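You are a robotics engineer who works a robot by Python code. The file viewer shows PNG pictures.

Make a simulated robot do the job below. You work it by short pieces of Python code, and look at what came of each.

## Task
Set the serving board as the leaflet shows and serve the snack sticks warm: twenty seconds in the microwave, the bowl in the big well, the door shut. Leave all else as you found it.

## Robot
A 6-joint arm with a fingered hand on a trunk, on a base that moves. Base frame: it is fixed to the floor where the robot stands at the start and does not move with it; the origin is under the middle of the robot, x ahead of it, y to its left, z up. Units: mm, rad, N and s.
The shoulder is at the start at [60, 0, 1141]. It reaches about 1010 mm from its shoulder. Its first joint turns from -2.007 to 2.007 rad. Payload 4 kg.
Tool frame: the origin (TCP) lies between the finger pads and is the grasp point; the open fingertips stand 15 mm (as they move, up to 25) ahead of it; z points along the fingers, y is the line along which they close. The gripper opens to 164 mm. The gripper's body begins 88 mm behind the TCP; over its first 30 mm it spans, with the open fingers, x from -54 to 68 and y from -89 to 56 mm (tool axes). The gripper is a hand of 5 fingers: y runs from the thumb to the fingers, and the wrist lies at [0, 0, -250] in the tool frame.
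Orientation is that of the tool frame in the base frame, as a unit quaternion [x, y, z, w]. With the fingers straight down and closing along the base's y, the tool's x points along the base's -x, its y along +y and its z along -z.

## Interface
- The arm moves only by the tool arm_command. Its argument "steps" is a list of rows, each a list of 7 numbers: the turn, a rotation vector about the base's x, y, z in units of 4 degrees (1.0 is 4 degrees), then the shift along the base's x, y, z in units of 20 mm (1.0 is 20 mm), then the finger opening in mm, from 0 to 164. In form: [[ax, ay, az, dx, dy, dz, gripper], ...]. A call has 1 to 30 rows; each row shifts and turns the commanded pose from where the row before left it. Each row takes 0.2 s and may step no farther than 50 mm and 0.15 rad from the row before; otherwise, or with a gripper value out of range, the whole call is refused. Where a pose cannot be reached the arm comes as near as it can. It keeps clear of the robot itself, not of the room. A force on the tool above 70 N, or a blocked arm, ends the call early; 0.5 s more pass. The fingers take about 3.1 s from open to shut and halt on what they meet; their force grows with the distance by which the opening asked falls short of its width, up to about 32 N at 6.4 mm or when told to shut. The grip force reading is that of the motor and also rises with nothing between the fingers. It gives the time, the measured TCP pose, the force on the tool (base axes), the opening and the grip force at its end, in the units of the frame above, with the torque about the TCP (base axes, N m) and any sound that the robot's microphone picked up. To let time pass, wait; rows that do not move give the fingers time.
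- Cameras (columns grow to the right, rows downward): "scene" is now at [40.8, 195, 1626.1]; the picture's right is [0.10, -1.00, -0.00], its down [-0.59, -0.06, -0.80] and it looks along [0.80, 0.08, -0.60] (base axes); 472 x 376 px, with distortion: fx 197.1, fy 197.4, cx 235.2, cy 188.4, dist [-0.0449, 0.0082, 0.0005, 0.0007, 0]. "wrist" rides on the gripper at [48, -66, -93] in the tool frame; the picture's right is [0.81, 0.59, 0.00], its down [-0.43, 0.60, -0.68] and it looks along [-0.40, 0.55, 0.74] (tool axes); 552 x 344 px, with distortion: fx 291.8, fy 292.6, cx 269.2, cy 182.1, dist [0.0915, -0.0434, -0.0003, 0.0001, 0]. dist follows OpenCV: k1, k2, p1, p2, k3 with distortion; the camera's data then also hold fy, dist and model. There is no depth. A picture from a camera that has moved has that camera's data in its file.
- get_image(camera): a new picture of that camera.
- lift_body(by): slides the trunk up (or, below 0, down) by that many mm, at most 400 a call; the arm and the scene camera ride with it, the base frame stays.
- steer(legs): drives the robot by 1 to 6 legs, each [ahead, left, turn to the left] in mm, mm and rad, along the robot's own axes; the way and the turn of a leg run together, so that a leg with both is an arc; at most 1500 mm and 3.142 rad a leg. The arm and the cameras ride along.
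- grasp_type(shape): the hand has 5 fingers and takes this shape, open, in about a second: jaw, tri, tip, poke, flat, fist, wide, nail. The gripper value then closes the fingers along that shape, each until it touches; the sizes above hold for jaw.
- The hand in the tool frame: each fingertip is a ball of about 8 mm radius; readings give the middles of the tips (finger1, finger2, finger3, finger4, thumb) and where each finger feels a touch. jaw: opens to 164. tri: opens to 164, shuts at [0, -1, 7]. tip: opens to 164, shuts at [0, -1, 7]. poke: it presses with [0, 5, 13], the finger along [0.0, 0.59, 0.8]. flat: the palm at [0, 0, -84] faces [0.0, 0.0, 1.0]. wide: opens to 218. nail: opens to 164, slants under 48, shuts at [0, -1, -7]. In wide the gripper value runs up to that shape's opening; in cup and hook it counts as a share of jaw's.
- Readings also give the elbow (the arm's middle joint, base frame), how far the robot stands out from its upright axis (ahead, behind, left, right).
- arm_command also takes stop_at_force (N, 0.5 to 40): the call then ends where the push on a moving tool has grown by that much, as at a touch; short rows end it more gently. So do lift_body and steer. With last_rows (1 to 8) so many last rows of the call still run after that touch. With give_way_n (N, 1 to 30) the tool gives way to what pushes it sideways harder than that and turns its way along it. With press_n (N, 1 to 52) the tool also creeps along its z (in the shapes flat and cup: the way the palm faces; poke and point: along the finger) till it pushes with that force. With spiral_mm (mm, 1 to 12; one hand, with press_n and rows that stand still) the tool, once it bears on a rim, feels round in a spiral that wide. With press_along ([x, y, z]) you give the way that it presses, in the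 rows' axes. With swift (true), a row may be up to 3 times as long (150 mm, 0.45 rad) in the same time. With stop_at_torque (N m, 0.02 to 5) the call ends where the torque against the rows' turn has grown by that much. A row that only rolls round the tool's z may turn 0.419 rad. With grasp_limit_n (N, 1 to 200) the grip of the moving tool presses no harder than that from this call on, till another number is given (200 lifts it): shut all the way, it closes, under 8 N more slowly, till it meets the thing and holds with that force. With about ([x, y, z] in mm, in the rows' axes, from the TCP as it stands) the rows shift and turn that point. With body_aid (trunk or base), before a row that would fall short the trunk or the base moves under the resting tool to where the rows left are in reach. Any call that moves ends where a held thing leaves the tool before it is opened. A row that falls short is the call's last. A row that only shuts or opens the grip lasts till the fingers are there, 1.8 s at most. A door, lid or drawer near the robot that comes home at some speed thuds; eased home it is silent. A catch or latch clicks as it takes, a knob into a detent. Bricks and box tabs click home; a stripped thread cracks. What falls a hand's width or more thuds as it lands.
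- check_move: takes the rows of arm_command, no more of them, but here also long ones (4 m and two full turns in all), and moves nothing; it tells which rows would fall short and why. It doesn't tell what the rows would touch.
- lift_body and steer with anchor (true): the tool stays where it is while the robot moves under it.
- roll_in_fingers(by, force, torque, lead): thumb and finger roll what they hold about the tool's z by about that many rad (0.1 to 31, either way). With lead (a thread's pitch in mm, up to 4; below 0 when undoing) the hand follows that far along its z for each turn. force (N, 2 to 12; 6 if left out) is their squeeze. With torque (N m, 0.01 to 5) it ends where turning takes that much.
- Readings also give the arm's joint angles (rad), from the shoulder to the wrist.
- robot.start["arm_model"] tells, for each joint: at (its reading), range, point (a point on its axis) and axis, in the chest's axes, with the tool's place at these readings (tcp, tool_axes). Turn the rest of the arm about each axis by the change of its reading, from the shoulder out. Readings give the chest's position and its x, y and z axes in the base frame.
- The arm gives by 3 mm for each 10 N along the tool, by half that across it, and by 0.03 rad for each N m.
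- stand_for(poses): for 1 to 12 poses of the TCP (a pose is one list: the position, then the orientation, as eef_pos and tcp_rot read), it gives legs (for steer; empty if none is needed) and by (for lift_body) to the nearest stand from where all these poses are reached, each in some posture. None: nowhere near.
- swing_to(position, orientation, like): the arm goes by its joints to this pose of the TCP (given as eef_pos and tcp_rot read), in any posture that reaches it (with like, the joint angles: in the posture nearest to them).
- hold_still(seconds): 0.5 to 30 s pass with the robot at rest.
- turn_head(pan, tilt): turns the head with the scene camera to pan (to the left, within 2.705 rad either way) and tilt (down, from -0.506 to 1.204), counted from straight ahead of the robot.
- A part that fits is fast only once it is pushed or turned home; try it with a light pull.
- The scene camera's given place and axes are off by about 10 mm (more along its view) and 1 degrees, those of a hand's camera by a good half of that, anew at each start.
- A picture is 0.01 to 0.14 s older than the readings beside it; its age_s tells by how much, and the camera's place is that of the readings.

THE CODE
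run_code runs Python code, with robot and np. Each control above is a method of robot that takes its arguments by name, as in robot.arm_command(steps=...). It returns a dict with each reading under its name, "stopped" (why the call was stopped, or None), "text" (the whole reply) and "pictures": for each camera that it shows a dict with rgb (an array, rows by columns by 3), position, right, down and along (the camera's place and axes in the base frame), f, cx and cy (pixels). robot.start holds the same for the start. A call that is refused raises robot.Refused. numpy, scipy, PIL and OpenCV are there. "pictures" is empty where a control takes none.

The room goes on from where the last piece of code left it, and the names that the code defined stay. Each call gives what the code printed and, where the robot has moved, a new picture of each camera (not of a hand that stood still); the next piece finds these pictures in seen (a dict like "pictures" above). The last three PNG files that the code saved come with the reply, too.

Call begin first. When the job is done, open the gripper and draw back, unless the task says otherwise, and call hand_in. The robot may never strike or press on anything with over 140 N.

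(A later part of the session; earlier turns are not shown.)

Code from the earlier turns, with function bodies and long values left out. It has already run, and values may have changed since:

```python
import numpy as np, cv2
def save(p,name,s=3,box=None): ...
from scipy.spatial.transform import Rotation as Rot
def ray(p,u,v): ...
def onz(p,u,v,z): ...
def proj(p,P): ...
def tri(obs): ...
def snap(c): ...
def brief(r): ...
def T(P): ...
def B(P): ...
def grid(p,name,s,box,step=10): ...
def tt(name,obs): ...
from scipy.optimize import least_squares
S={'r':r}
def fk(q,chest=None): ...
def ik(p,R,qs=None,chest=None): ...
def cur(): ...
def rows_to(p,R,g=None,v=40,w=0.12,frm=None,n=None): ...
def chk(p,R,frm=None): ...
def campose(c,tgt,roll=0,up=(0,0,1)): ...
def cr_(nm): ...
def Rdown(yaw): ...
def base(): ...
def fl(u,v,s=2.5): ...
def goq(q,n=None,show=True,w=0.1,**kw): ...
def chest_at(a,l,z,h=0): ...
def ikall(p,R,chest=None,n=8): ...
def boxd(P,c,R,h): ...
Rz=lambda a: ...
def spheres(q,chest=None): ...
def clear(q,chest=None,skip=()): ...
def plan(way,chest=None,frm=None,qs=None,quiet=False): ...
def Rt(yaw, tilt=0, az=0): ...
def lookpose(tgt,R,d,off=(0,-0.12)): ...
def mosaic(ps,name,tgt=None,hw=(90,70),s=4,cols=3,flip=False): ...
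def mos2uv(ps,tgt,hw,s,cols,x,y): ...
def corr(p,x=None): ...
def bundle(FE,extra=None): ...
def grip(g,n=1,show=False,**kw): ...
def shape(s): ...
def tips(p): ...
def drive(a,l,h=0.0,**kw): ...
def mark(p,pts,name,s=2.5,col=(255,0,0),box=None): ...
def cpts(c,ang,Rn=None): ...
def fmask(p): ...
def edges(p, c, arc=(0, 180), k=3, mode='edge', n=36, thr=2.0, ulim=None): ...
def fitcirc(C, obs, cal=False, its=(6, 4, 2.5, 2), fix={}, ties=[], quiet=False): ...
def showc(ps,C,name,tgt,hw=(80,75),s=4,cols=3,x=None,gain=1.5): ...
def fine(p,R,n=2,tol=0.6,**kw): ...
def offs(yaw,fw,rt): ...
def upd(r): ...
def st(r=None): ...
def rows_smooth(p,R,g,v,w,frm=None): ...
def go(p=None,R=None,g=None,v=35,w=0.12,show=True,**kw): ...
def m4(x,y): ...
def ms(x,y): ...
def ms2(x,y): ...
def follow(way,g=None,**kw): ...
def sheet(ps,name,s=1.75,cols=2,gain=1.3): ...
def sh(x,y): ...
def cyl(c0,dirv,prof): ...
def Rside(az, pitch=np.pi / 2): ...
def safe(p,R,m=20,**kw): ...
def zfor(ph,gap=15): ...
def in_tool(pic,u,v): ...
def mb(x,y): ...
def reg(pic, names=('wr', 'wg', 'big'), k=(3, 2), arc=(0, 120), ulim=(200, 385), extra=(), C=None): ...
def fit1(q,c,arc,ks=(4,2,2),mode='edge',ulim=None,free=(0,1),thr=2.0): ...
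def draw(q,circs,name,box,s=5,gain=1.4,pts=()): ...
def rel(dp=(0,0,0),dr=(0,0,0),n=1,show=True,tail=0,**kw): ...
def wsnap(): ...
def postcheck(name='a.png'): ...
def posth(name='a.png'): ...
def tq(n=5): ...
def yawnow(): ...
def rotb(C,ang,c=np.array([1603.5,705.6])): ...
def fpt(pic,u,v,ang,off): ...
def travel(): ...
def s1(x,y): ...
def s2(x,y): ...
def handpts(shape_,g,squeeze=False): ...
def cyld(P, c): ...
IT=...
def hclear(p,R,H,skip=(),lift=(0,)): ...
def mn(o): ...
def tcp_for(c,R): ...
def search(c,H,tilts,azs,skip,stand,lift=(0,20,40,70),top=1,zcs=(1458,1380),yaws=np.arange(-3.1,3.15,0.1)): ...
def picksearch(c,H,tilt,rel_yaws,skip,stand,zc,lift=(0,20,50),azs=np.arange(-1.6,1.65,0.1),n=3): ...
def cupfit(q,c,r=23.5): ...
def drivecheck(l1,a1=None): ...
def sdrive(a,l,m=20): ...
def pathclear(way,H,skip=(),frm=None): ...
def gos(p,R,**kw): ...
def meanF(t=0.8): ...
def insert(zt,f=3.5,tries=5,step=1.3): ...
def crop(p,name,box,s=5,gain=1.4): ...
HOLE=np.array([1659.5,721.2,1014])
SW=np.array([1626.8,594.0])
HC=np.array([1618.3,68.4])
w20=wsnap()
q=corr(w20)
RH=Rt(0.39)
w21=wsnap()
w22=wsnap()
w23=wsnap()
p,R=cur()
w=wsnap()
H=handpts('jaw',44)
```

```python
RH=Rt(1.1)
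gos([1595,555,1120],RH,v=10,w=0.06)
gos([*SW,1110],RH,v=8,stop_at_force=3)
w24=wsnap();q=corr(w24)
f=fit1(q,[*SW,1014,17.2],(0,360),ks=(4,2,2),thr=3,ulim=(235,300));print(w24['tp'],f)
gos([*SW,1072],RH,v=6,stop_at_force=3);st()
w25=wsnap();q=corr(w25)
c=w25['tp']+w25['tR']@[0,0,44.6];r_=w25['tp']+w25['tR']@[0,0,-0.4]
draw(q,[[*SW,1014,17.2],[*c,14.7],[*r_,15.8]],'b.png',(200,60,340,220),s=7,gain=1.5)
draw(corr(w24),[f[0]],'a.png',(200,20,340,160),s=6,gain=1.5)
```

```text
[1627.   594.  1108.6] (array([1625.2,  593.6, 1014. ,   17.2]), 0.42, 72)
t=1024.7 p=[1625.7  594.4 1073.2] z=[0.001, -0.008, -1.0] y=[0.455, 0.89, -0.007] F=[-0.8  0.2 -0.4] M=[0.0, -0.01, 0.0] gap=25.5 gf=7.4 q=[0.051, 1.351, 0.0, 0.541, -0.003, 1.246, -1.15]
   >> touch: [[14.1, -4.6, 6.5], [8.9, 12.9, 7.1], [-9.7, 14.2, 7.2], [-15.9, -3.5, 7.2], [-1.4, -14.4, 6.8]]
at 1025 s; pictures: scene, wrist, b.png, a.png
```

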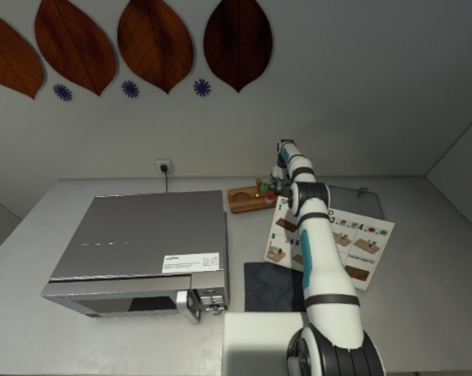

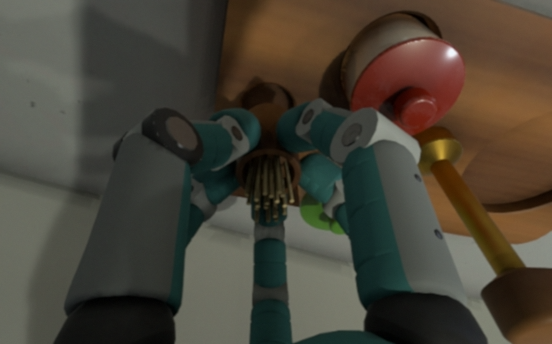

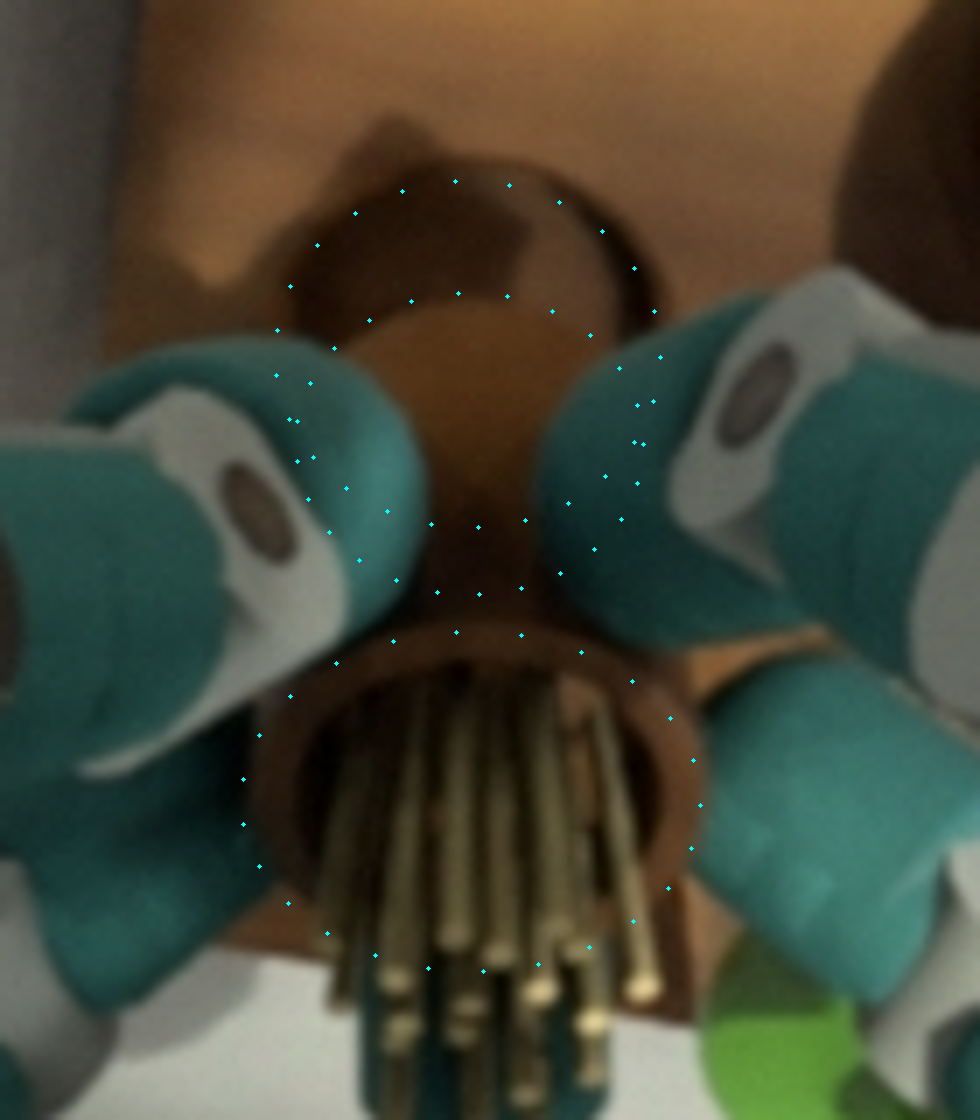

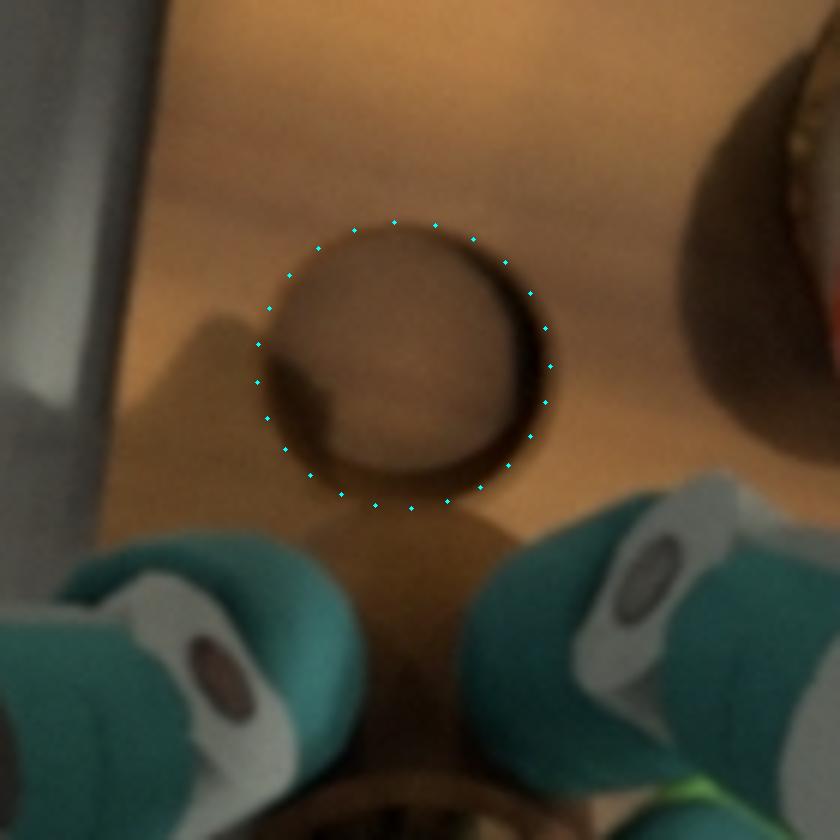

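```python
hd=np.array([np.cos(0.47),np.sin(0.47)]);rt=np.array([-hd[1],hd[0]])
well=SW-2.0*hd+0.7*rt;foot=c[:2]+0.5*hd+0.5*rt;d=well-foot;print(c,well,d)
rel([*d,-8],n=5,tail=1)
ok=insert(1046,f=3);print(ok);st()
w26=wsnap();crop(w26,'a.png',(200,60,340,220),7,1.5)
```

```text
[1626.5  594.1 1028.2] [1624.7  593.7] [-2.1 -1.1]
t=1026.3 p=[1623.9  594.  1064.6] z=[0.001, -0.008, -1.0] y=[0.455, 0.89, -0.007] F=[ 0.7 -0.1 -0.9] M=[-0.01, -0.01, 0.0] gap=25.5 gf=8.5 q=[0.052, 1.353, 0.0, 0.56, -0.003, 1.225, -1.152]
   >> touch: [[13.6, -4.7, 6.0], [9.0, 13.3, 6.8], [-9.8, 14.2, 7.1], [-15.8, -4.4, 7.1], [-0.9, -14.7, 6.5]]
   !! 1030.7 stopped in row 18: the force on the tool changed by as much as was asked; the commanded pose now lies on the row's line, as far along as the tool got
0 [1623.2  593.3 1044. ] [1.9 1.1 1. ]
True
t=1031.5 p=[1623.2  593.3 1044. ] z=[0.003, -0.006, -1.0] y=[0.455, 0.89, -0.004] F=[2.  0.6 1. ] M=[0.01, -0.05, 0.01] gap=26.0 gf=9.7 q=[0.054, 1.396, 0.0, 0.531, -0.002, 1.21, -1.154]
   >> mean force: [2.16, 0.48, 1.03]
   >> touch: [[14.5, -4.3, 6.3], [8.8, 14.1, 6.1], [-9.8, 14.3, 7.4], [-16.0, -3.4, 6.1], [-1.2, -15.0, 7.4]]
at 1032 s; pictures: scene, wrist, a.png
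```

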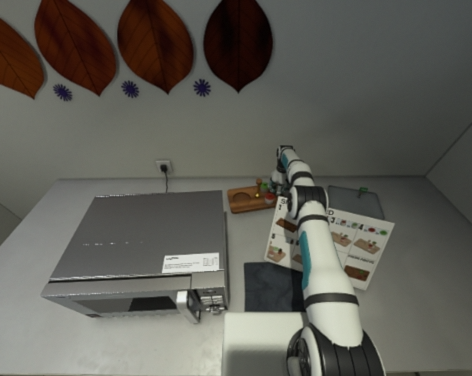

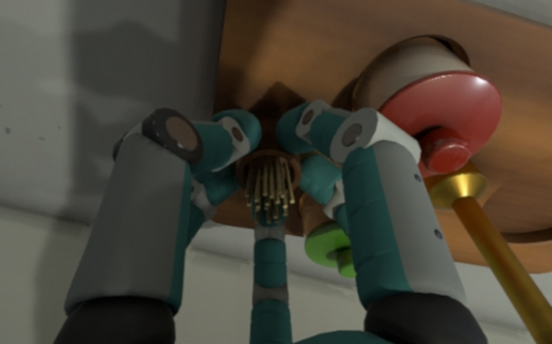

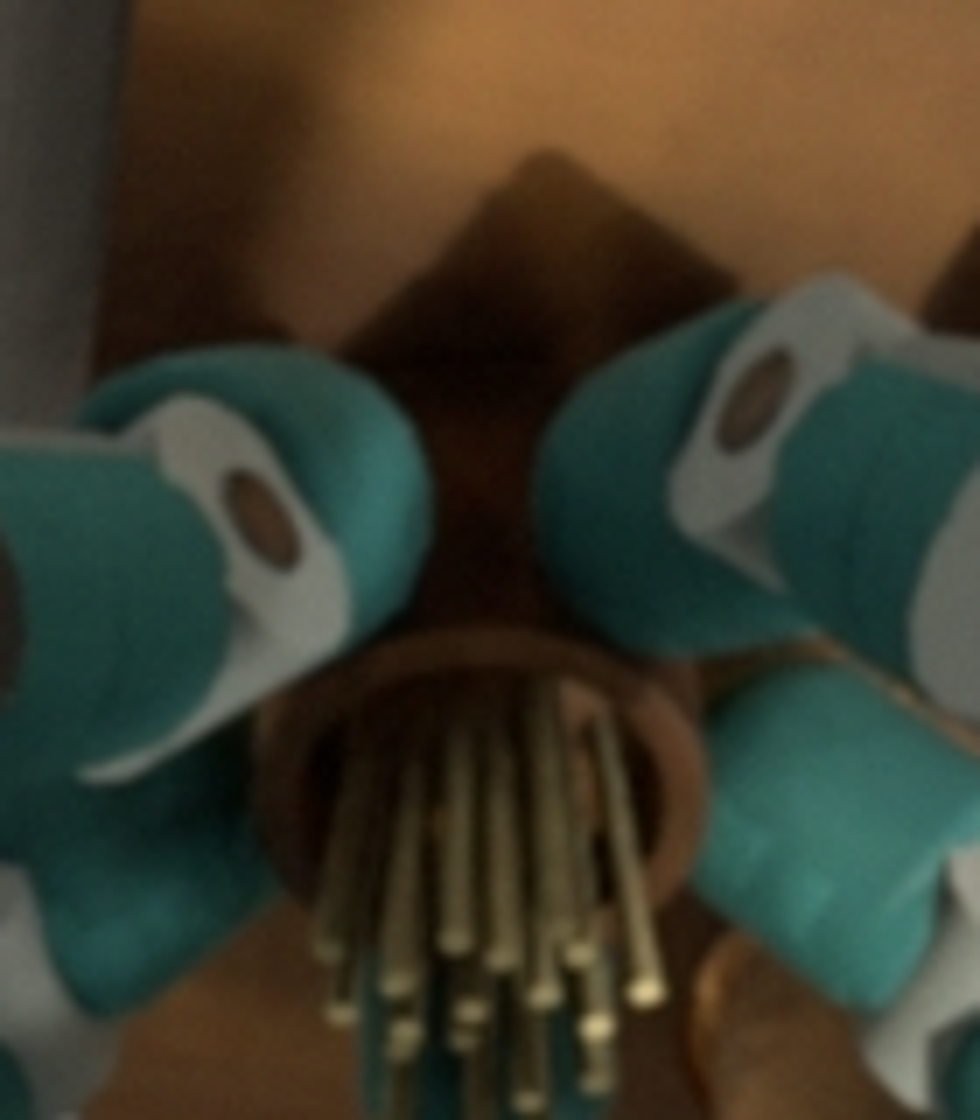

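```python
rel([1.3,0.5,0.3],tail=2)
rel([0,0,-8],n=12,stop_at_force=3);print(meanF());st()
```

```text
t=1032.6 p=[1623.4  593.7 1044.1] z=[0.001, -0.008, -1.0] y=[0.455, 0.89, -0.007] F=[ 0.6 -1.2 -0.7] M=[-0.01, 0.01, -0.01] gap=25.9 gf=9.7 q=[0.052, 1.401, 0.0, 0.518, -0.003, 1.216, -1.152]
   >> mean force: [0.84, -0.4, 0.51]
   >> touch: [[14.7, -4.8, 5.7], [8.6, 13.2, 5.5], [-10.5, 13.4, 6.5], [-15.3, -4.6, 5.9], [-0.7, -14.9, 5.6]]
   !! 1033.7 stopped in row 3: the force on the tool changed by as much as was asked; the commanded pose now lies on the row's line, as far along as the tool got
t=1033.7 p=[1624.9  593.1 1043.3] z=[0.001, -0.008, -1.0] y=[0.455, 0.89, -0.007] F=[ 0.4 -0.6  0.7] M=[-0.03, -0.02, -0.04] gap=26.2 gf=9.6 q=[0.052, 1.415, 0.0, 0.494, -0.003, 1.229, -1.152]
   >> touch: [[14.6, -4.7, 5.9], [9.2, 13.0, 6.3], [-9.9, 14.2, 6.8], [-16.1, -4.2, 6.2], [-0.8, -14.7, 5.4]]
[ 0.1 -0.2  1.1]
t=1034.5 p=[1625.   593.3 1043.3] z=[0.001, -0.008, -1.0] y=[0.455, 0.89, -0.007] F=[-0.5 -0.5  1.4] M=[-0.05, -0.01, -0.01] gap=26.2 gf=9.6 q=[0.052, 1.415, 0.0, 0.494, -0.003, 1.229, -1.152]
   >> mean force: [0.06, -0.21, 1.06]
   >> touch: [[14.0, -5.0, 5.9], [8.9, 13.3, 6.3], [-10.1, 14.0, 6.1], [-15.9, -4.6, 6.8], [-1.0, -15.2, 6.8]]
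at 1034 s; pictures: scene, wrist
```

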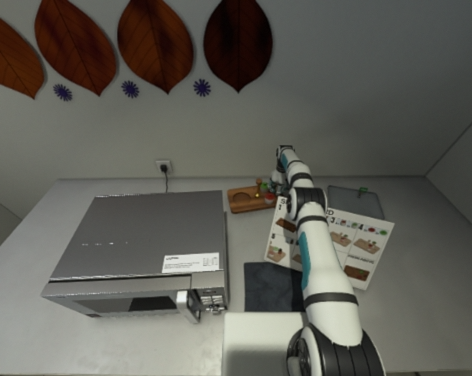

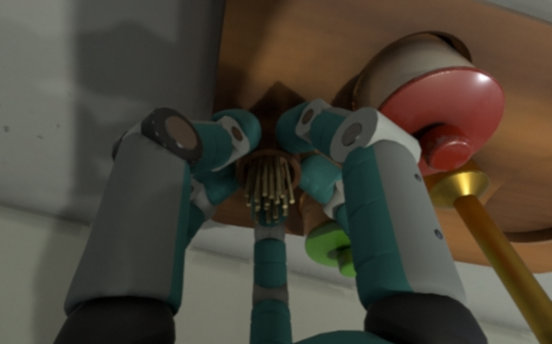

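```python
grip(0,1,grasp_limit_n=4);grip(36,2);grip(42,2,show=True)
p,R=cur()
gos(p+[0,0,45],R,v=7,stop_at_force=3)
gos(p+[0,0,100],R,v=10,stop_at_force=4);st()
w27=wsnap();q=corr(w27)
SW=np.array([1625.3,593.6])
draw(q,[[*SW,1044,15.8],[*SW,1014,17.2]],'b.png',(200,10,400,170),s=6)
IT['hold']=[[*SW,1000,1066,16]]
print([j['range'] for j in robot.start['arm_model']['joints']] if 'joints' in robot.start['arm_model'] else robot.start['arm_model'])
fl=IT.pop('flag')
for g in (10,24):
  H=handpts('jaw',g)
  for tilt,az in ((0.07,0.2),(0.08,0.2),(0.08,-0.3),(0.08,0.6)):
    o=[]
    for yaw in (3.343,2.086,-0.427,-1.683):
        R=Rt(yaw,tilt,az);p=HOLE+[0,0,-12]-R[:,2]*66
        ch=chest_at(824,690,1350);q_,e=ik(p,R,[0,1.3,0,0.7,0,1,(-yaw+np.pi)%(2*np.pi)-np.pi],ch)
        o.append((mn(hclear(p,R,H,lift=(0,15,30,60))),round(e,1),round(float(q_[3]),2),round(float(q_[6]),2)))
    print(g,tilt,az,o)
```

```text
t=1037.3 p=[1625.   593.3 1043. ] z=[0.001, -0.008, -1.0] y=[0.455, 0.89, -0.007] F=[0.5 0.1 0.3] M=[0.01, 0.01, 0.03] gap=40.7 gf=0.1 q=[0.052, 1.415, 0.0, 0.494, -0.003, 1.227, -1.152]
   >> mean force: [-0.22, 0.0, 0.22]
t=1042.1 p=[1627.8  591.8 1141. ] z=[0.001, -0.008, -1.0] y=[0.455, 0.89, -0.007] F=[-0.4 -0.3  0. ] M=[-0.01, 0.01, 0.0] gap=40.7 gf=0.2 q=[0.052, 1.26, 0.0, 0.543, -0.003, 1.335, -1.152]
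{'at': [0.47508, 0.29042, 0.0, 1.44601, 0.0, 1.40482, -2.04587], 'range': [[-1.95477, 1.95477], [-0.31416, 2.70526], [0.0, 0.0], [0.03491, 2.56563], [-2.86234, 2.86234], [-1.41372, 1.41372], [-3.00197, 3.00197]], 'point': [[58.7, -0.1, -99.6], [58.6, -0.1, 0.4], [85.4, -13.9, 101.8], [181.2, -63.4, 327.4], [300.4, -124.7, 344.6], [541.5, -248.7, 299.6], [541.6, -248.7, 229.6]], 'axis': [[0.0012, 0.0, -1.0], [0.4574, 0.8893, 0.0006], [0.0, 0.0, 0.0], [0.4574, 0.8893, 0.0006], [0.8773, -0.4511, -0.1639], [0.4574, 0.8892, 0.0007], [0.0015, 0.0, -1.0]], 'slides': [False, False, False, False, False, False, False], 'tcp': [541.9, -248.7, 49.5], 'tool_axes': [[-1.0, 0.0, -0.0015], [0.0, 1.0, 0.0], [0.0015, 0.0, -1.0]]}
10 0.07 0.2 [(('post', -0.8, 1), 0.0, 0.43, 2.97), (('post', -0.8, 0), 0.0, 0.43, -2.05), (('post', -0.8, 3), 0.0, 0.43, 0.46), (('post', -0.8, 2), 0.0, 0.43, 1.72)]
10 0.08 0.2 [(('post', -1.4, 1), 0.0, 0.49, 2.97), (('post', -1.4, 0), 0.0, 0.49, -2.06), (('post', -1.4, 3), 0.0, 0.49, 0.46), (('post', -1.4, 2), 0.0, 0.49, 1.71)]
10 0.08 -0.3 [(('post', -5.2, 1), 0.0, 0.47, 3.0), (('post', -5.3, 0), 0.0, 0.47, -2.03), (('post', -5.3, 3), 0.0, 0.47, 0.49), (('post', -5.2, 2), 0.0, 0.47, 1.74)]
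10 0.08 0.6 [(('post', 2.4, 2), 0.0, 0.41, 2.95), (('post', 2.4, 1), 0.0, 0.41, -2.08), (('post', 2.4, 4), 0.0, 0.41, 0.44), (('post', 2.4, 3), 0.0, 0.41, 1.69)]
24 0.07 0.2 [(('post', -0.5, 1), 0.0, 0.43, 2.97), (('post', -0.5, 0), 0.0, 0.43, -2.05), (('post', -0.5, 3), 0.0, 0.43, 0.46), (('post', -0.4, 2), 0.0, 0.43, 1.72)]
24 0.08 0.2 [(('post', -0.9, 1), 0.0, 0.49, 2.97), (('post', -1.0, 0), 0.0, 0.49, -2.06), (('post', -1.0, 3), 0.0, 0.49, 0.46), (('post', -0.9, 2), 0.0, 0.49, 1.71)]
24 0.08 -0.3 [(('post', -5.1, 1), 0.0, 0.47, 3.0), (('post', -5.1, 0), 0.0, 0.47, -2.03), (('post', -5.1, 3), 0.0, 0.47, 0.49), (('post', -5.1, 2), 0.0, 0.47, 1.74)]
24 0.08 0.6 [(('post', 2.9, 2), 0.0, 0.41, 2.95), (('post', 2.9, 1), 0.0, 0.41, -2.08), (('post', 2.9, 4), 0.0, 0.41, 0.44), (('post', 2.9, 3), 0.0, 0.41, 1.69)]
at 1042 s; pictures: scene, wrist, b.png
```

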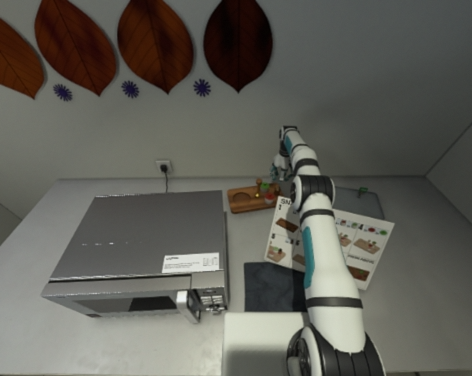

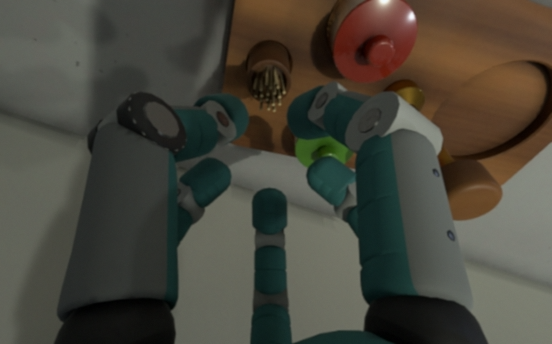

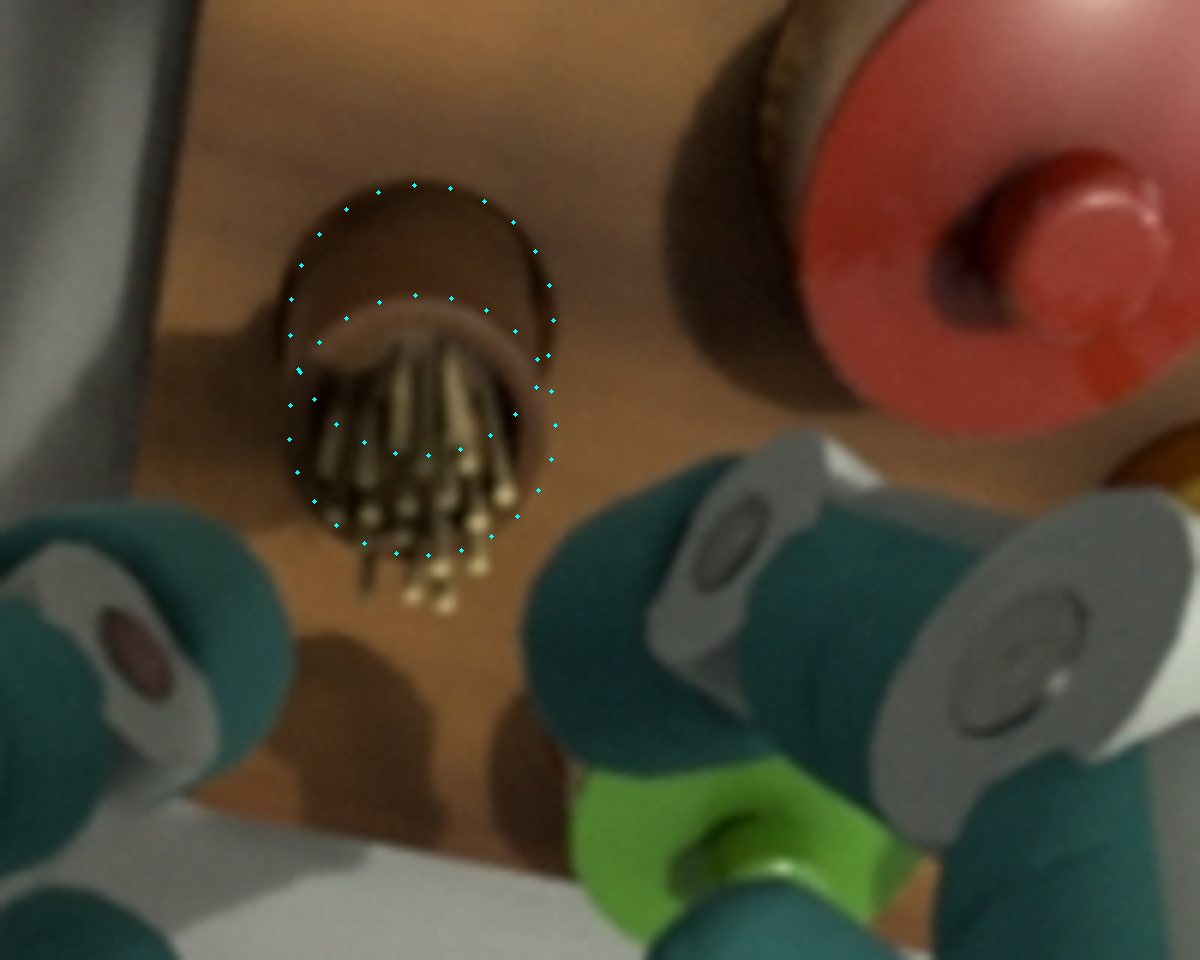

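```python
H=handpts('jaw',14)
for tilt,az in ((0.05,0.1),(0.06,0.1),(0.06,0.5)):
    res=[]
    for yaw in np.arange(1.95,2.3,0.02):
        R=Rt(yaw,tilt,az);p=HOLE+[0,0,-12]-R[:,2]*68
        res.append((mn(hclear(p,R,H,lift=(0,15,30,60)))[1],round(yaw,2)))
    b=max(res);R=Rt(b[1],tilt,az);p=HOLE+[0,0,-12]-R[:,2]*68;o=[]
    for zc in (1320,1345,1377):
        ch=chest_at(824,667,zc);q_,e=ik(p,R,[0,1.3,0,0.7,0,1,-b[1]],ch);o.append((round(e,1),round(float(q_[3]),2),round(float(q_[5]),2),clear(q_,ch)['leaf'][0],clear(q_,ch)['mw'][0]))
    print(tilt,az,b,o)
way=[([1625,592,1175],Rt(1.1)),([1635,690,1175],Rt(2.1,0.08,0.1))]
print(pathclear(way,handpts('jaw',42)));plan(way)
print(S['r']['text'])
```

```text
0.05 0.1 (4.2, np.float64(2.17)) [(1.4, 0.22, 1.41, 40, 87), (1.8, 0.21, 1.39, 46, 93), (3.1, 0.21, 1.34, 56, 100)]
0.06 0.1 (3.4, np.float64(2.19)) [(0.0, 0.32, 1.36, 51, 90), (0.0, 0.3, 1.34, 56, 96), (0.7, 0.21, 1.34, 56, 100)]
0.06 0.5 (3.5, np.float64(2.11)) [(0.4, 0.22, 1.41, 37, 89), (0.7, 0.21, 1.38, 44, 94), (2.0, 0.21, 1.34, 54, 103)]
{'post': (22.0, 1)}
plan err 0.0 [-0.07, 1.16, 0.0, 0.66, 0.0, 1.25, -2.03] {'leaf': (149, 'fore'), 'wall': (98, 'f3'), 'post': (21, 'f1')}
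clock: 1042.1
eef_pos: [1729.6, 91.2, 1141.0]
tcp_rot: [0.375, 0.927, -0.004, 0.001]
wrist_force: [-0.5, -0.2, 0.0]
ft_torque: [-0.01, 0.01, 0.0]
finger_gap: 40.7
grip_force: 0.2
shape: jaw
fingertips: [[28.3, -8.6, 6.5], [16.3, 23.3, 6.9], [-16.8, 23.5, 5.9], [-28.0, -8.7, 7.0], [-0.4, -29.6, 7.4]]
joint angles: [0.052, 1.26, 0.0, 0.543, -0.003, 1.335, -1.152]
elbow: [1348.7, 232.4, 1448.1]
joints allow a turn about the tool's z of: [4.014, -1.745]
trunk travel left (down, up): [-906.0, 84.0]
robot x, y, heading: [966.5, 368.5, -0.299]
stands out: [880.0, 350.0, 309.0, 316.0]
chest position: [967.6, 368.9, 1377.0]
chest axes: [[0.9562, -0.2928, -0.0026], [0.2928, 0.9562, -0.0007], [0.0026, -0.0001, 1.0]]
head pan, tilt: [0.0, 0.799]
at 1042 s; pictures: none, as the robot has not moved
```

```python
safe([1610,570,1165],Rt(1.1),v=12,m=10,show=False)
safe([1555,545,1165],Rt(1.647),v=15,m=10,show=False)
sdrive(804,160);sdrive(816,125)
print(T(S['r']['chest position']))
FC=np.array([1620.0,118.4]);RF=Rt(1.647)
grip(50,1,grasp_limit_n=3)
safe([*FC,1125],RF,v=15,m=10,show=False)
safe([*FC,1092],RF,v=8,m=-50)
w28=wsnap();q=corr(w28)
def signpts(c,h,z0=1041,z1=1066):
    e=np.array([np.cos(h),np.sin(h)]);n=np.array([-e[1],e[0]])
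    return [(*(c+e*s*19.8+n*t*2.8),z) for s in (-1,1) for t in (-1,1) for z in (z0,z1)]
draw(q,[[*FC,1000,8.5]],'b.png',(200,40,340,200),s=7,gain=1.9,pts=signpts(FC,1.333))
```

```text
base (array([799.5, 161.5]), -0.008) None 2.9
base (array([819.9, 129. ]), -0.005) None 1.5
[ 819.   127.6 1376.4]
t=1055.6 p=[1620.2  120.5 1092.6] z=[0.005, -0.003, -1.0] y=[-0.075, 0.997, -0.004] F=[-0.2  0.6 -1.1] M=[0.03, 0.04, -0.02] gap=48.4 gf=0.0 q=[0.007, 1.257, 0.0, 0.672, -0.003, 1.206, -1.653]
at 1056 s; pictures: scene, wrist, b.png
```

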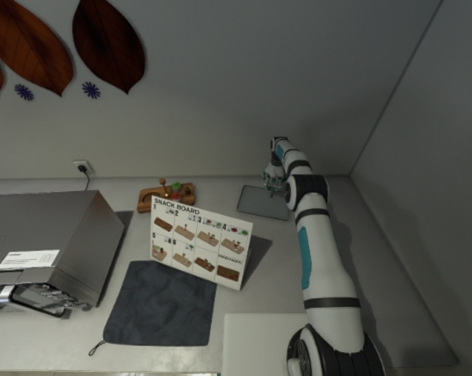

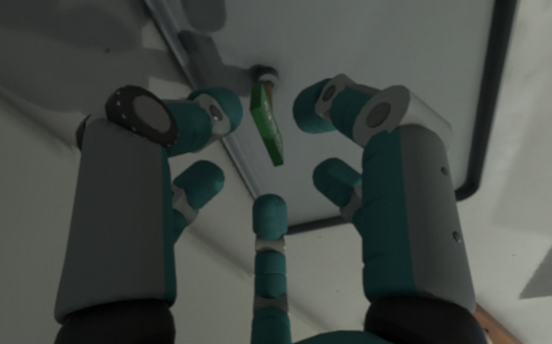

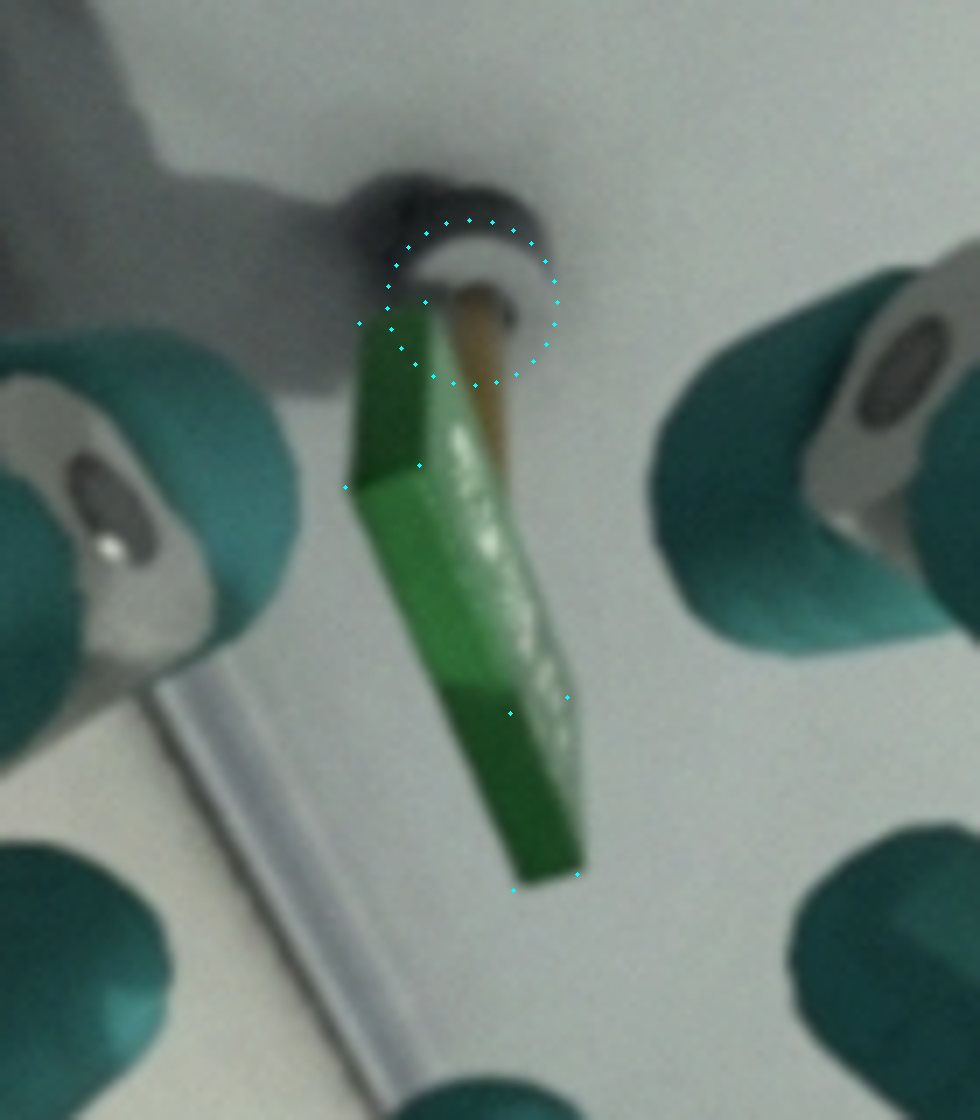

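```python
gos([FC[0]-0.5,FC[1],1063],RF,v=5,stop_at_force=1.5);st()
w29=wsnap();print(w29['tp'])
grip(0,3,show=True,grasp_limit_n=3)
grip(0,3,show=True,grasp_limit_n=3)
w30=wsnap();print(w30['tp'],S['r']['fingertips'])
draw(corr(w29),[[*FC,1002,8]],'a.png',(200,60,340,220),s=6,gain=1.9,pts=signpts(FC,1.333))
draw(corr(w30),[[*FC,1002,8]],'b.png',(200,60,340,220),s=6,gain=1.9,pts=signpts(FC,1.333))
```

```text
t=1057.2 p=[1620.7  118.  1063.4] z=[0.003, 0.005, -1.0] y=[-0.076, 0.997, 0.004] F=[ 0.2 -0.3  0.7] M=[-0.01, -0.0, -0.04] gap=48.4 gf=0.1 q=[0.012, 1.307, 0.0, 0.651, 0.005, 1.178, -1.662]
[1621.1  117.1 1063. ]
t=1059.3 p=[1620.1  116.5 1064.4] z=[0.005, 0.005, -1.0] y=[-0.076, 0.997, 0.005] F=[0.9 0.2 0.9] M=[0.01, -0.06, 0.02] gap=0.3 gf=2.8 q=[0.014, 1.306, 0.0, 0.653, 0.005, 1.176, -1.662]
   >> mean force: [-0.02, 0.04, 0.52]
   >> touch: [[12.7, -8.2, 6.1], [6.5, 11.9, 7.2], -, -, -]
t=1060.1 p=[1619.8  116.4 1064. ] z=[0.003, 0.005, -1.0] y=[-0.076, 0.997, 0.004] F=[ 0.9 -0.   1.1] M=[-0.03, -0.04, -0.01] gap=0.6 gf=3.0 q=[0.012, 1.306, 0.0, 0.653, 0.003, 1.176, -1.662]
   >> mean force: [0.39, -0.55, -0.06]
   >> touch: [[13.0, -6.7, 5.7], [6.1, 12.2, 7.2], -, -, -]
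[1620.6  116.2 1063.4] [[19.9, -5.2, 7.3], [11.5, 13.7, 7.3], [-7.5, 9.7, 9.2], [-7.9, -1.4, 10.1], [0.0, -9.3, 9.0]]
at 1060 s; pictures: scene, wrist, a.png, b.png
```

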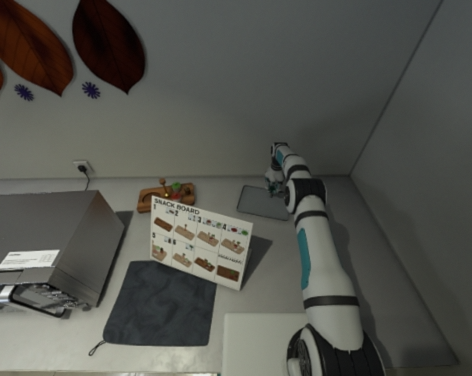

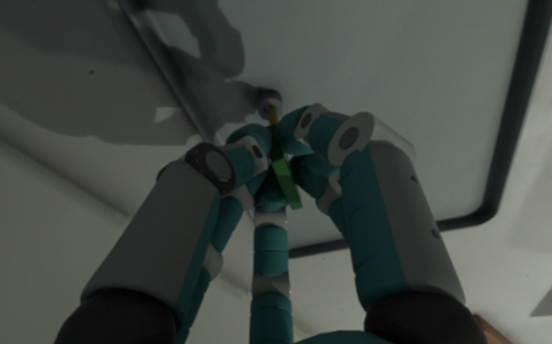

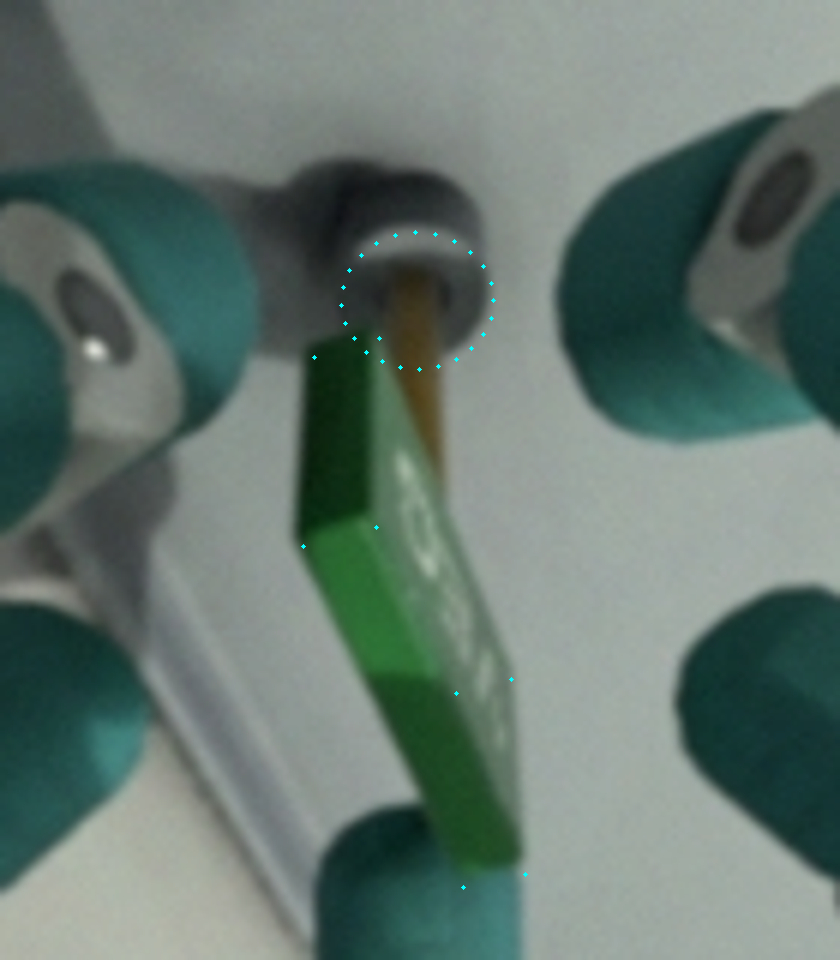

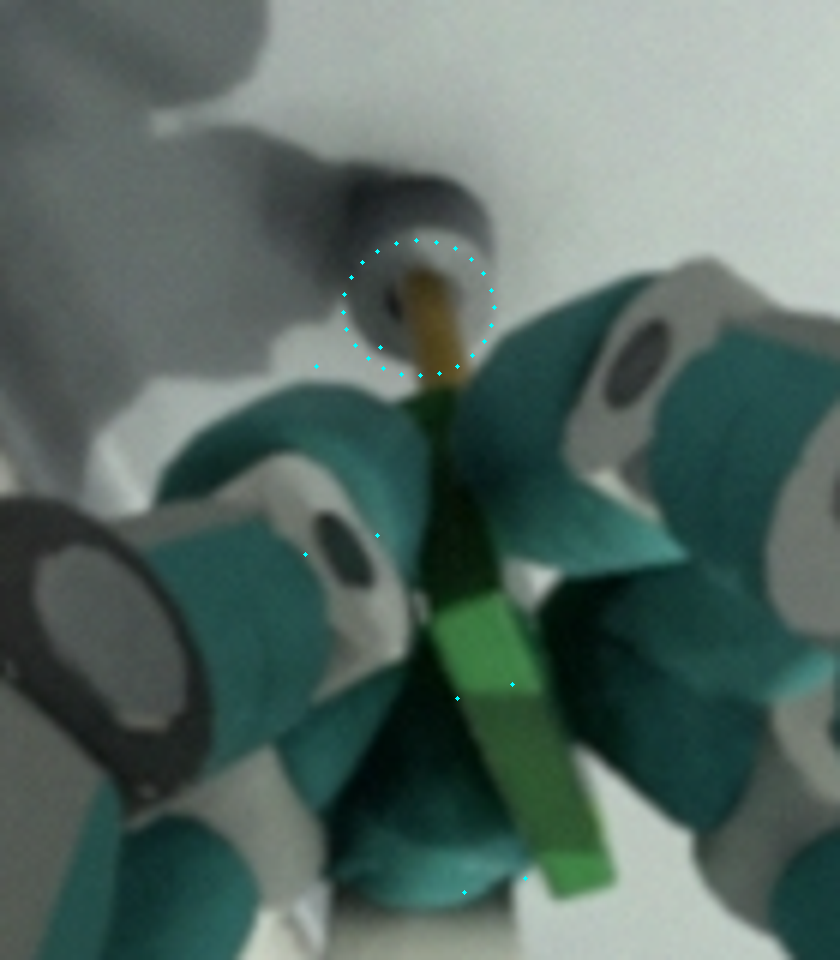

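```python
for g in (8,16,24,32,40,50): grip(g,1)
st()
w31=wsnap()
gos(cur()[0]+[0,0,35],RF,v=5,stop_at_force=1.5);st()
w32=wsnap()
draw(corr(w31),[[*FC,1002,8]],'a.png',(200,60,340,220),s=6,gain=1.9,pts=signpts(FC,1.333))
draw(corr(w32),[[*FC,1002,8]],'b.png',(200,40,340,200),s=6,gain=1.9,pts=signpts(FC,1.333))
```

```text
t=1065.4 p=[1620.8  117.1 1063.6] z=[0.003, 0.005, -1.0] y=[-0.076, 0.997, 0.004] F=[-0.7 -0.3  0.3] M=[0.02, 0.01, -0.01] gap=48.9 gf=0.0 q=[0.012, 1.306, 0.0, 0.653, 0.005, 1.178, -1.662]
   >> mean force: [0.39, -0.15, -0.36]
t=1067.4 p=[1620.9  117.7 1098.2] z=[-0.009, 0.002, -1.0] y=[-0.074, 0.997, 0.003] F=[ 0.5 -0.4 -1.4] M=[0.01, -0.02, 0.01] gap=48.9 gf=0.0 q=[0.012, 1.264, 0.0, 0.642, 0.003, 1.237, -1.66]
at 1067 s; pictures: scene, wrist, a.png, b.png
```

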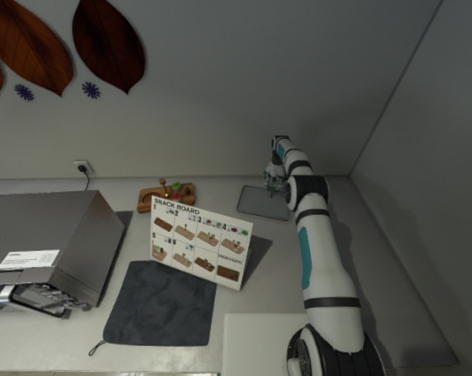

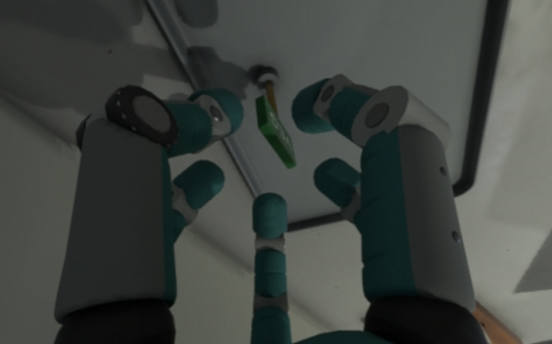

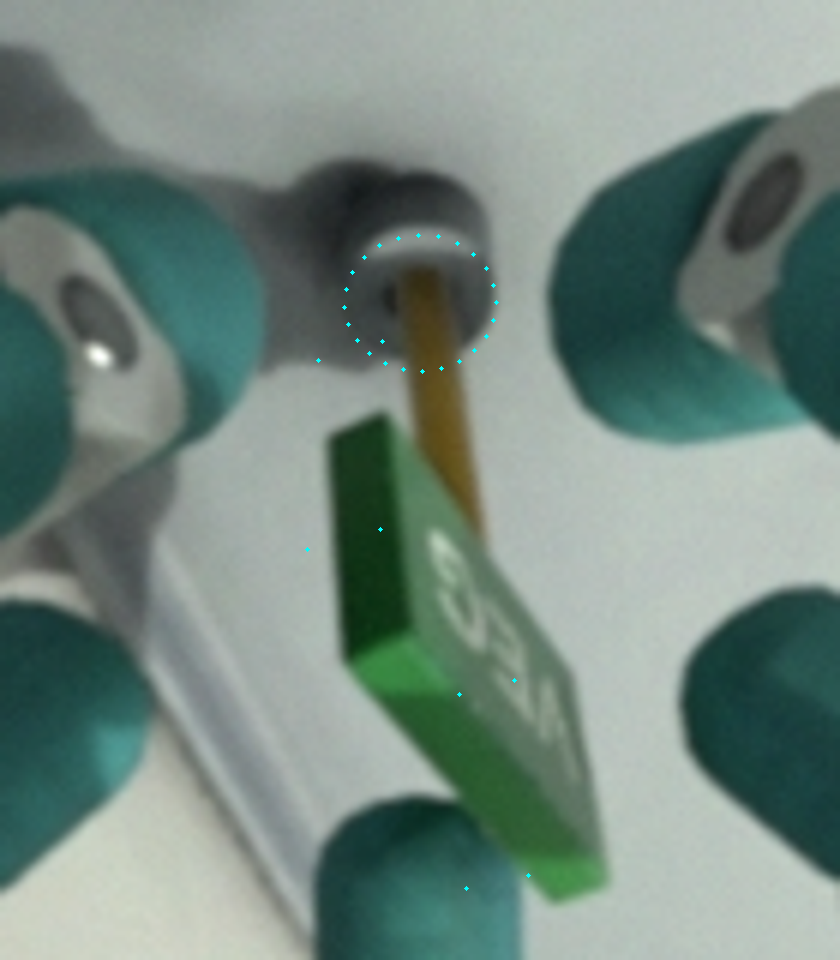

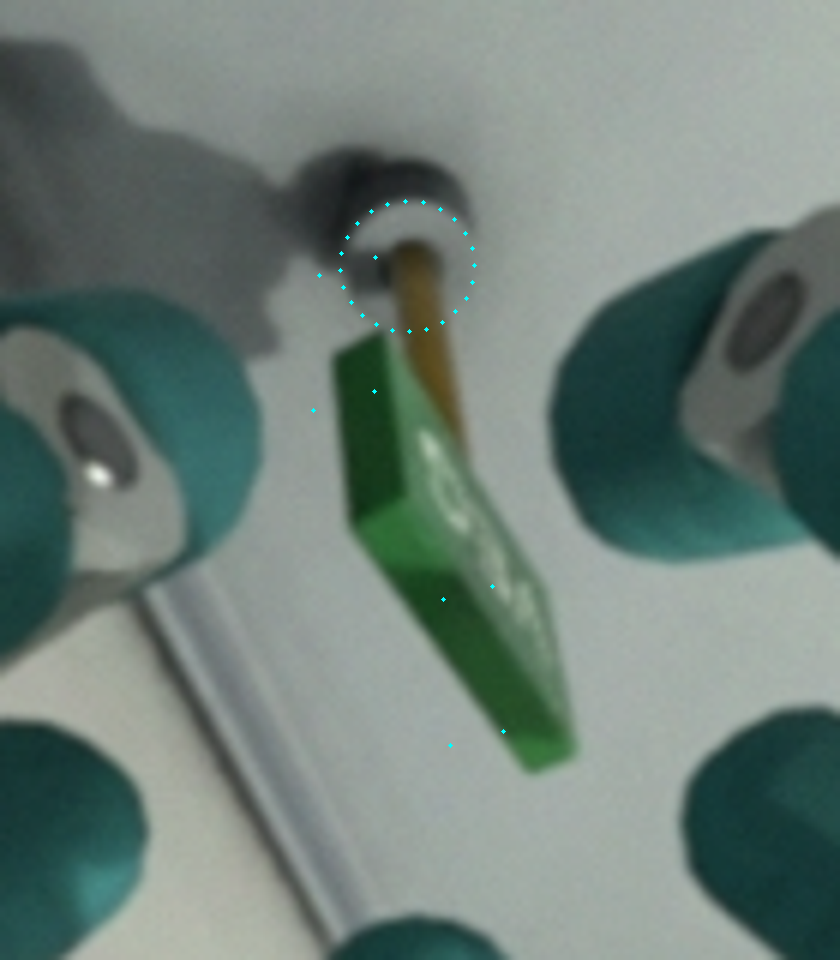

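```python
gos(cur()[0]+[-20,0,50],RF,v=12)
sdrive(814,70)
shape('tri')
grip(40,1)
print(T(S['r']['chest position']))
safe([1622,122,1140],Rt(2.3),v=15,m=15,show=False)
safe([1622,122,1135],Rt(2.95),v=15,m=10)
w33=wsnap()
go([1612,140,1118],Rt(2.95),v=10,stop_at_force=2)
w34=wsnap()
sheet([w33,w34],'a.png',s=1.75,gain=1.8)
```

```text
base (array([806.3,  64.5]), 0.0) None 1.4
[ 814.    67.6 1377. ]
t=1079.9 p=[1623.   121.5 1134.5] z=[0.004, -0.001, -1.0] y=[-0.982, 0.19, -0.004] F=[-0.2 -0.1  0. ] M=[-0.03, -0.02, -0.01] gap=39.8 gf=0.0 q=[-0.066, 1.264, 0.0, 0.553, 0.0, 1.318, -2.882]
t=1081.4 p=[1612.2  139.7 1118.1] z=[-0.003, -0.0, -1.0] y=[-0.982, 0.191, 0.003] F=[ 0.9 -0.8 -0.1] M=[-0.02, -0.04, 0.0] gap=39.8 gf=0.1 q=[-0.093, 1.234, 0.0, 0.651, 0.0, 1.258, -2.854]
at 1081 s; pictures: scene, wrist, a.png
```

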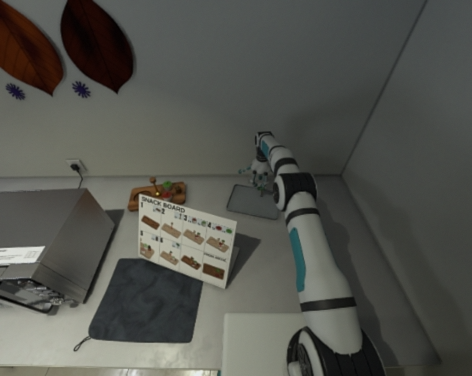

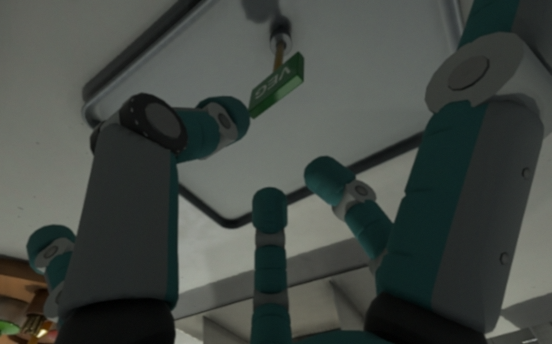

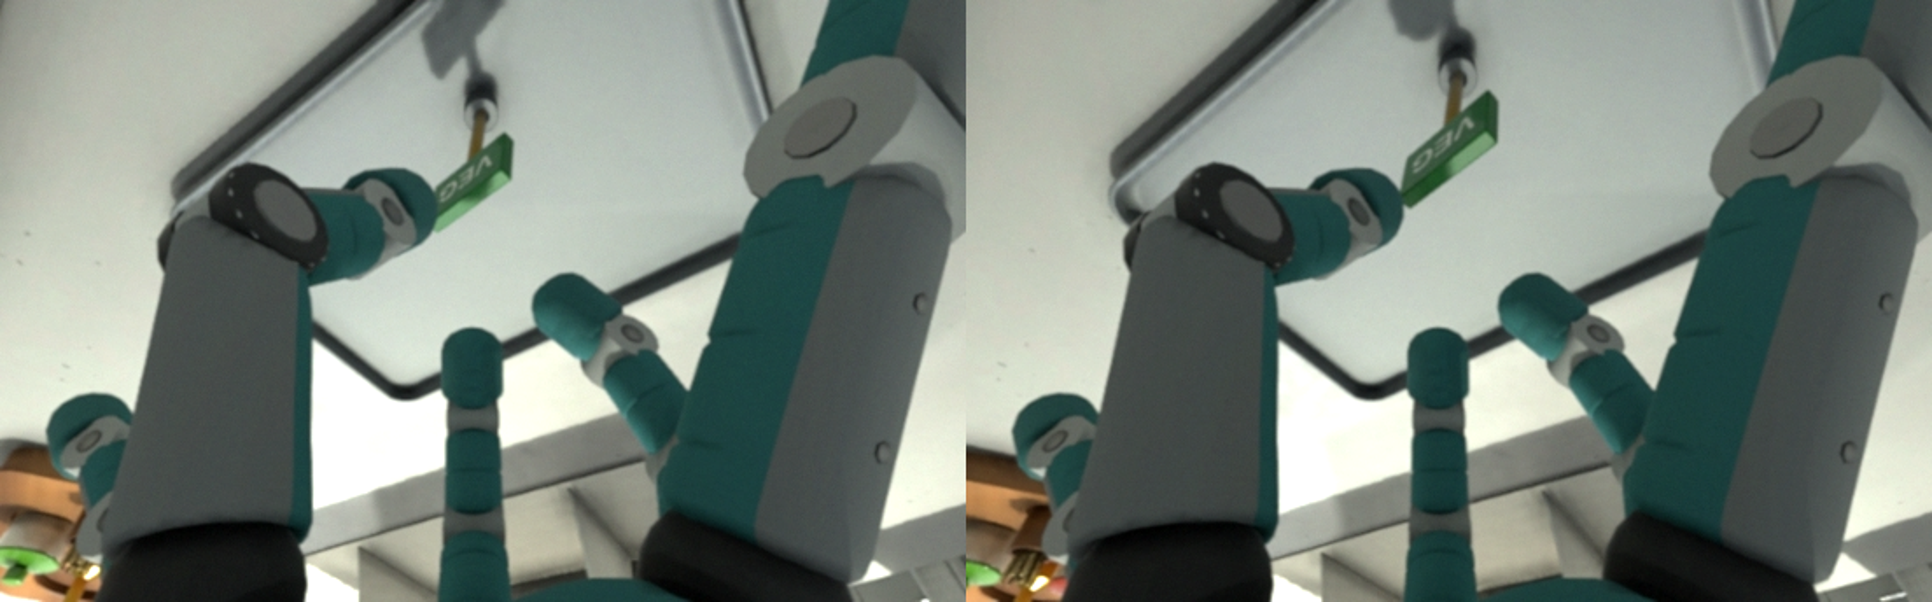

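```python
crop(w34,'a.png',(230,10,330,130),9,2.2)
# corners (s,t,top) -> pixel ; s=-1 right end, t=+1 robot side (n = left of heading)
def flagpts(x,keys):
    Rf=Rot.from_rotvec([x[0],x[1],0]).as_matrix()@Rot.from_rotvec([0,0,x[2]]).as_matrix()
    piv=np.array([x[3],x[4],998.])
    return np.array([piv+Rf@[s*19.8,t*2.8,(1066 if top else 1041)-998] for s,t,top in keys])
def c2p(x,y,box,s): return (box[0]+x/s-0.5,box[1]+y/s-0.5)
obs=[(w31,[((-1,-1,0),(329,436)),((-1,1,0),(384,410)),((-1,-1,1),(344,660)),((-1,1,1),(410,632)),((1,-1,1),(553,903)),((1,1,1),(609,884))],(200,60),6),
     (w32,[((-1,-1,0),(333,355)),((-1,1,0),(386,333)),((-1,-1,1),(348,521)),((-1,1,1),(406,496)),((1,-1,1),(530,773)),((1,1,1),(578,754))],(200,40),6),
     (w34,[((-1,1,1),(1498,125)),((1,-1,1),(1402,197)),((1,1,1),(1410,206)),((-1,-1,0),(1489,91))],(-552,0),1.75)]
def res(x):
    o=[(proj(corr(w),[B(p) for p in flagpts(x,[k for k,_ in l])])-np.array([c2p(*u,bx,s) for _,u in l])).ravel() for w,l,bx,s in obs]
    return np.r_[np.concatenate(o),(x[3:5]-FC)*1.0]
s=least_squares(res,[0,0,1.4,*FC],loss='soft_l1');FX=s.x;print(np.round(FX,3).tolist(),np.round(s.fun,1))
K8=[(a,b,c) for a in(-1,1) for b in(-1,1) for c in (0,1)]
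draw(corr(w34),[[*FC,1002,8]],'b.png',(230,10,330,130),s=9,gain=2.2,pts=flagpts(FX,K8))
```

```text
[-0.131, -0.002, 1.499, 1619.339, 118.284] [ 0.2  0.4  0.8  0.3  0.3 -0.1  0.2  0.1  0.6  0.4  0.6  0.4 -0.5 -1.3 -0.9 -2.  -0.4 -1.3 -0.8 -1.6 -0.2 -0.6 -0.1 -0.8 -0.8  8.3 -3.1 -0.1 -1.1  0.6 -1.3
 -2.4 -0.7 -0.1]
at 1081 s; pictures: a.png, b.png
```

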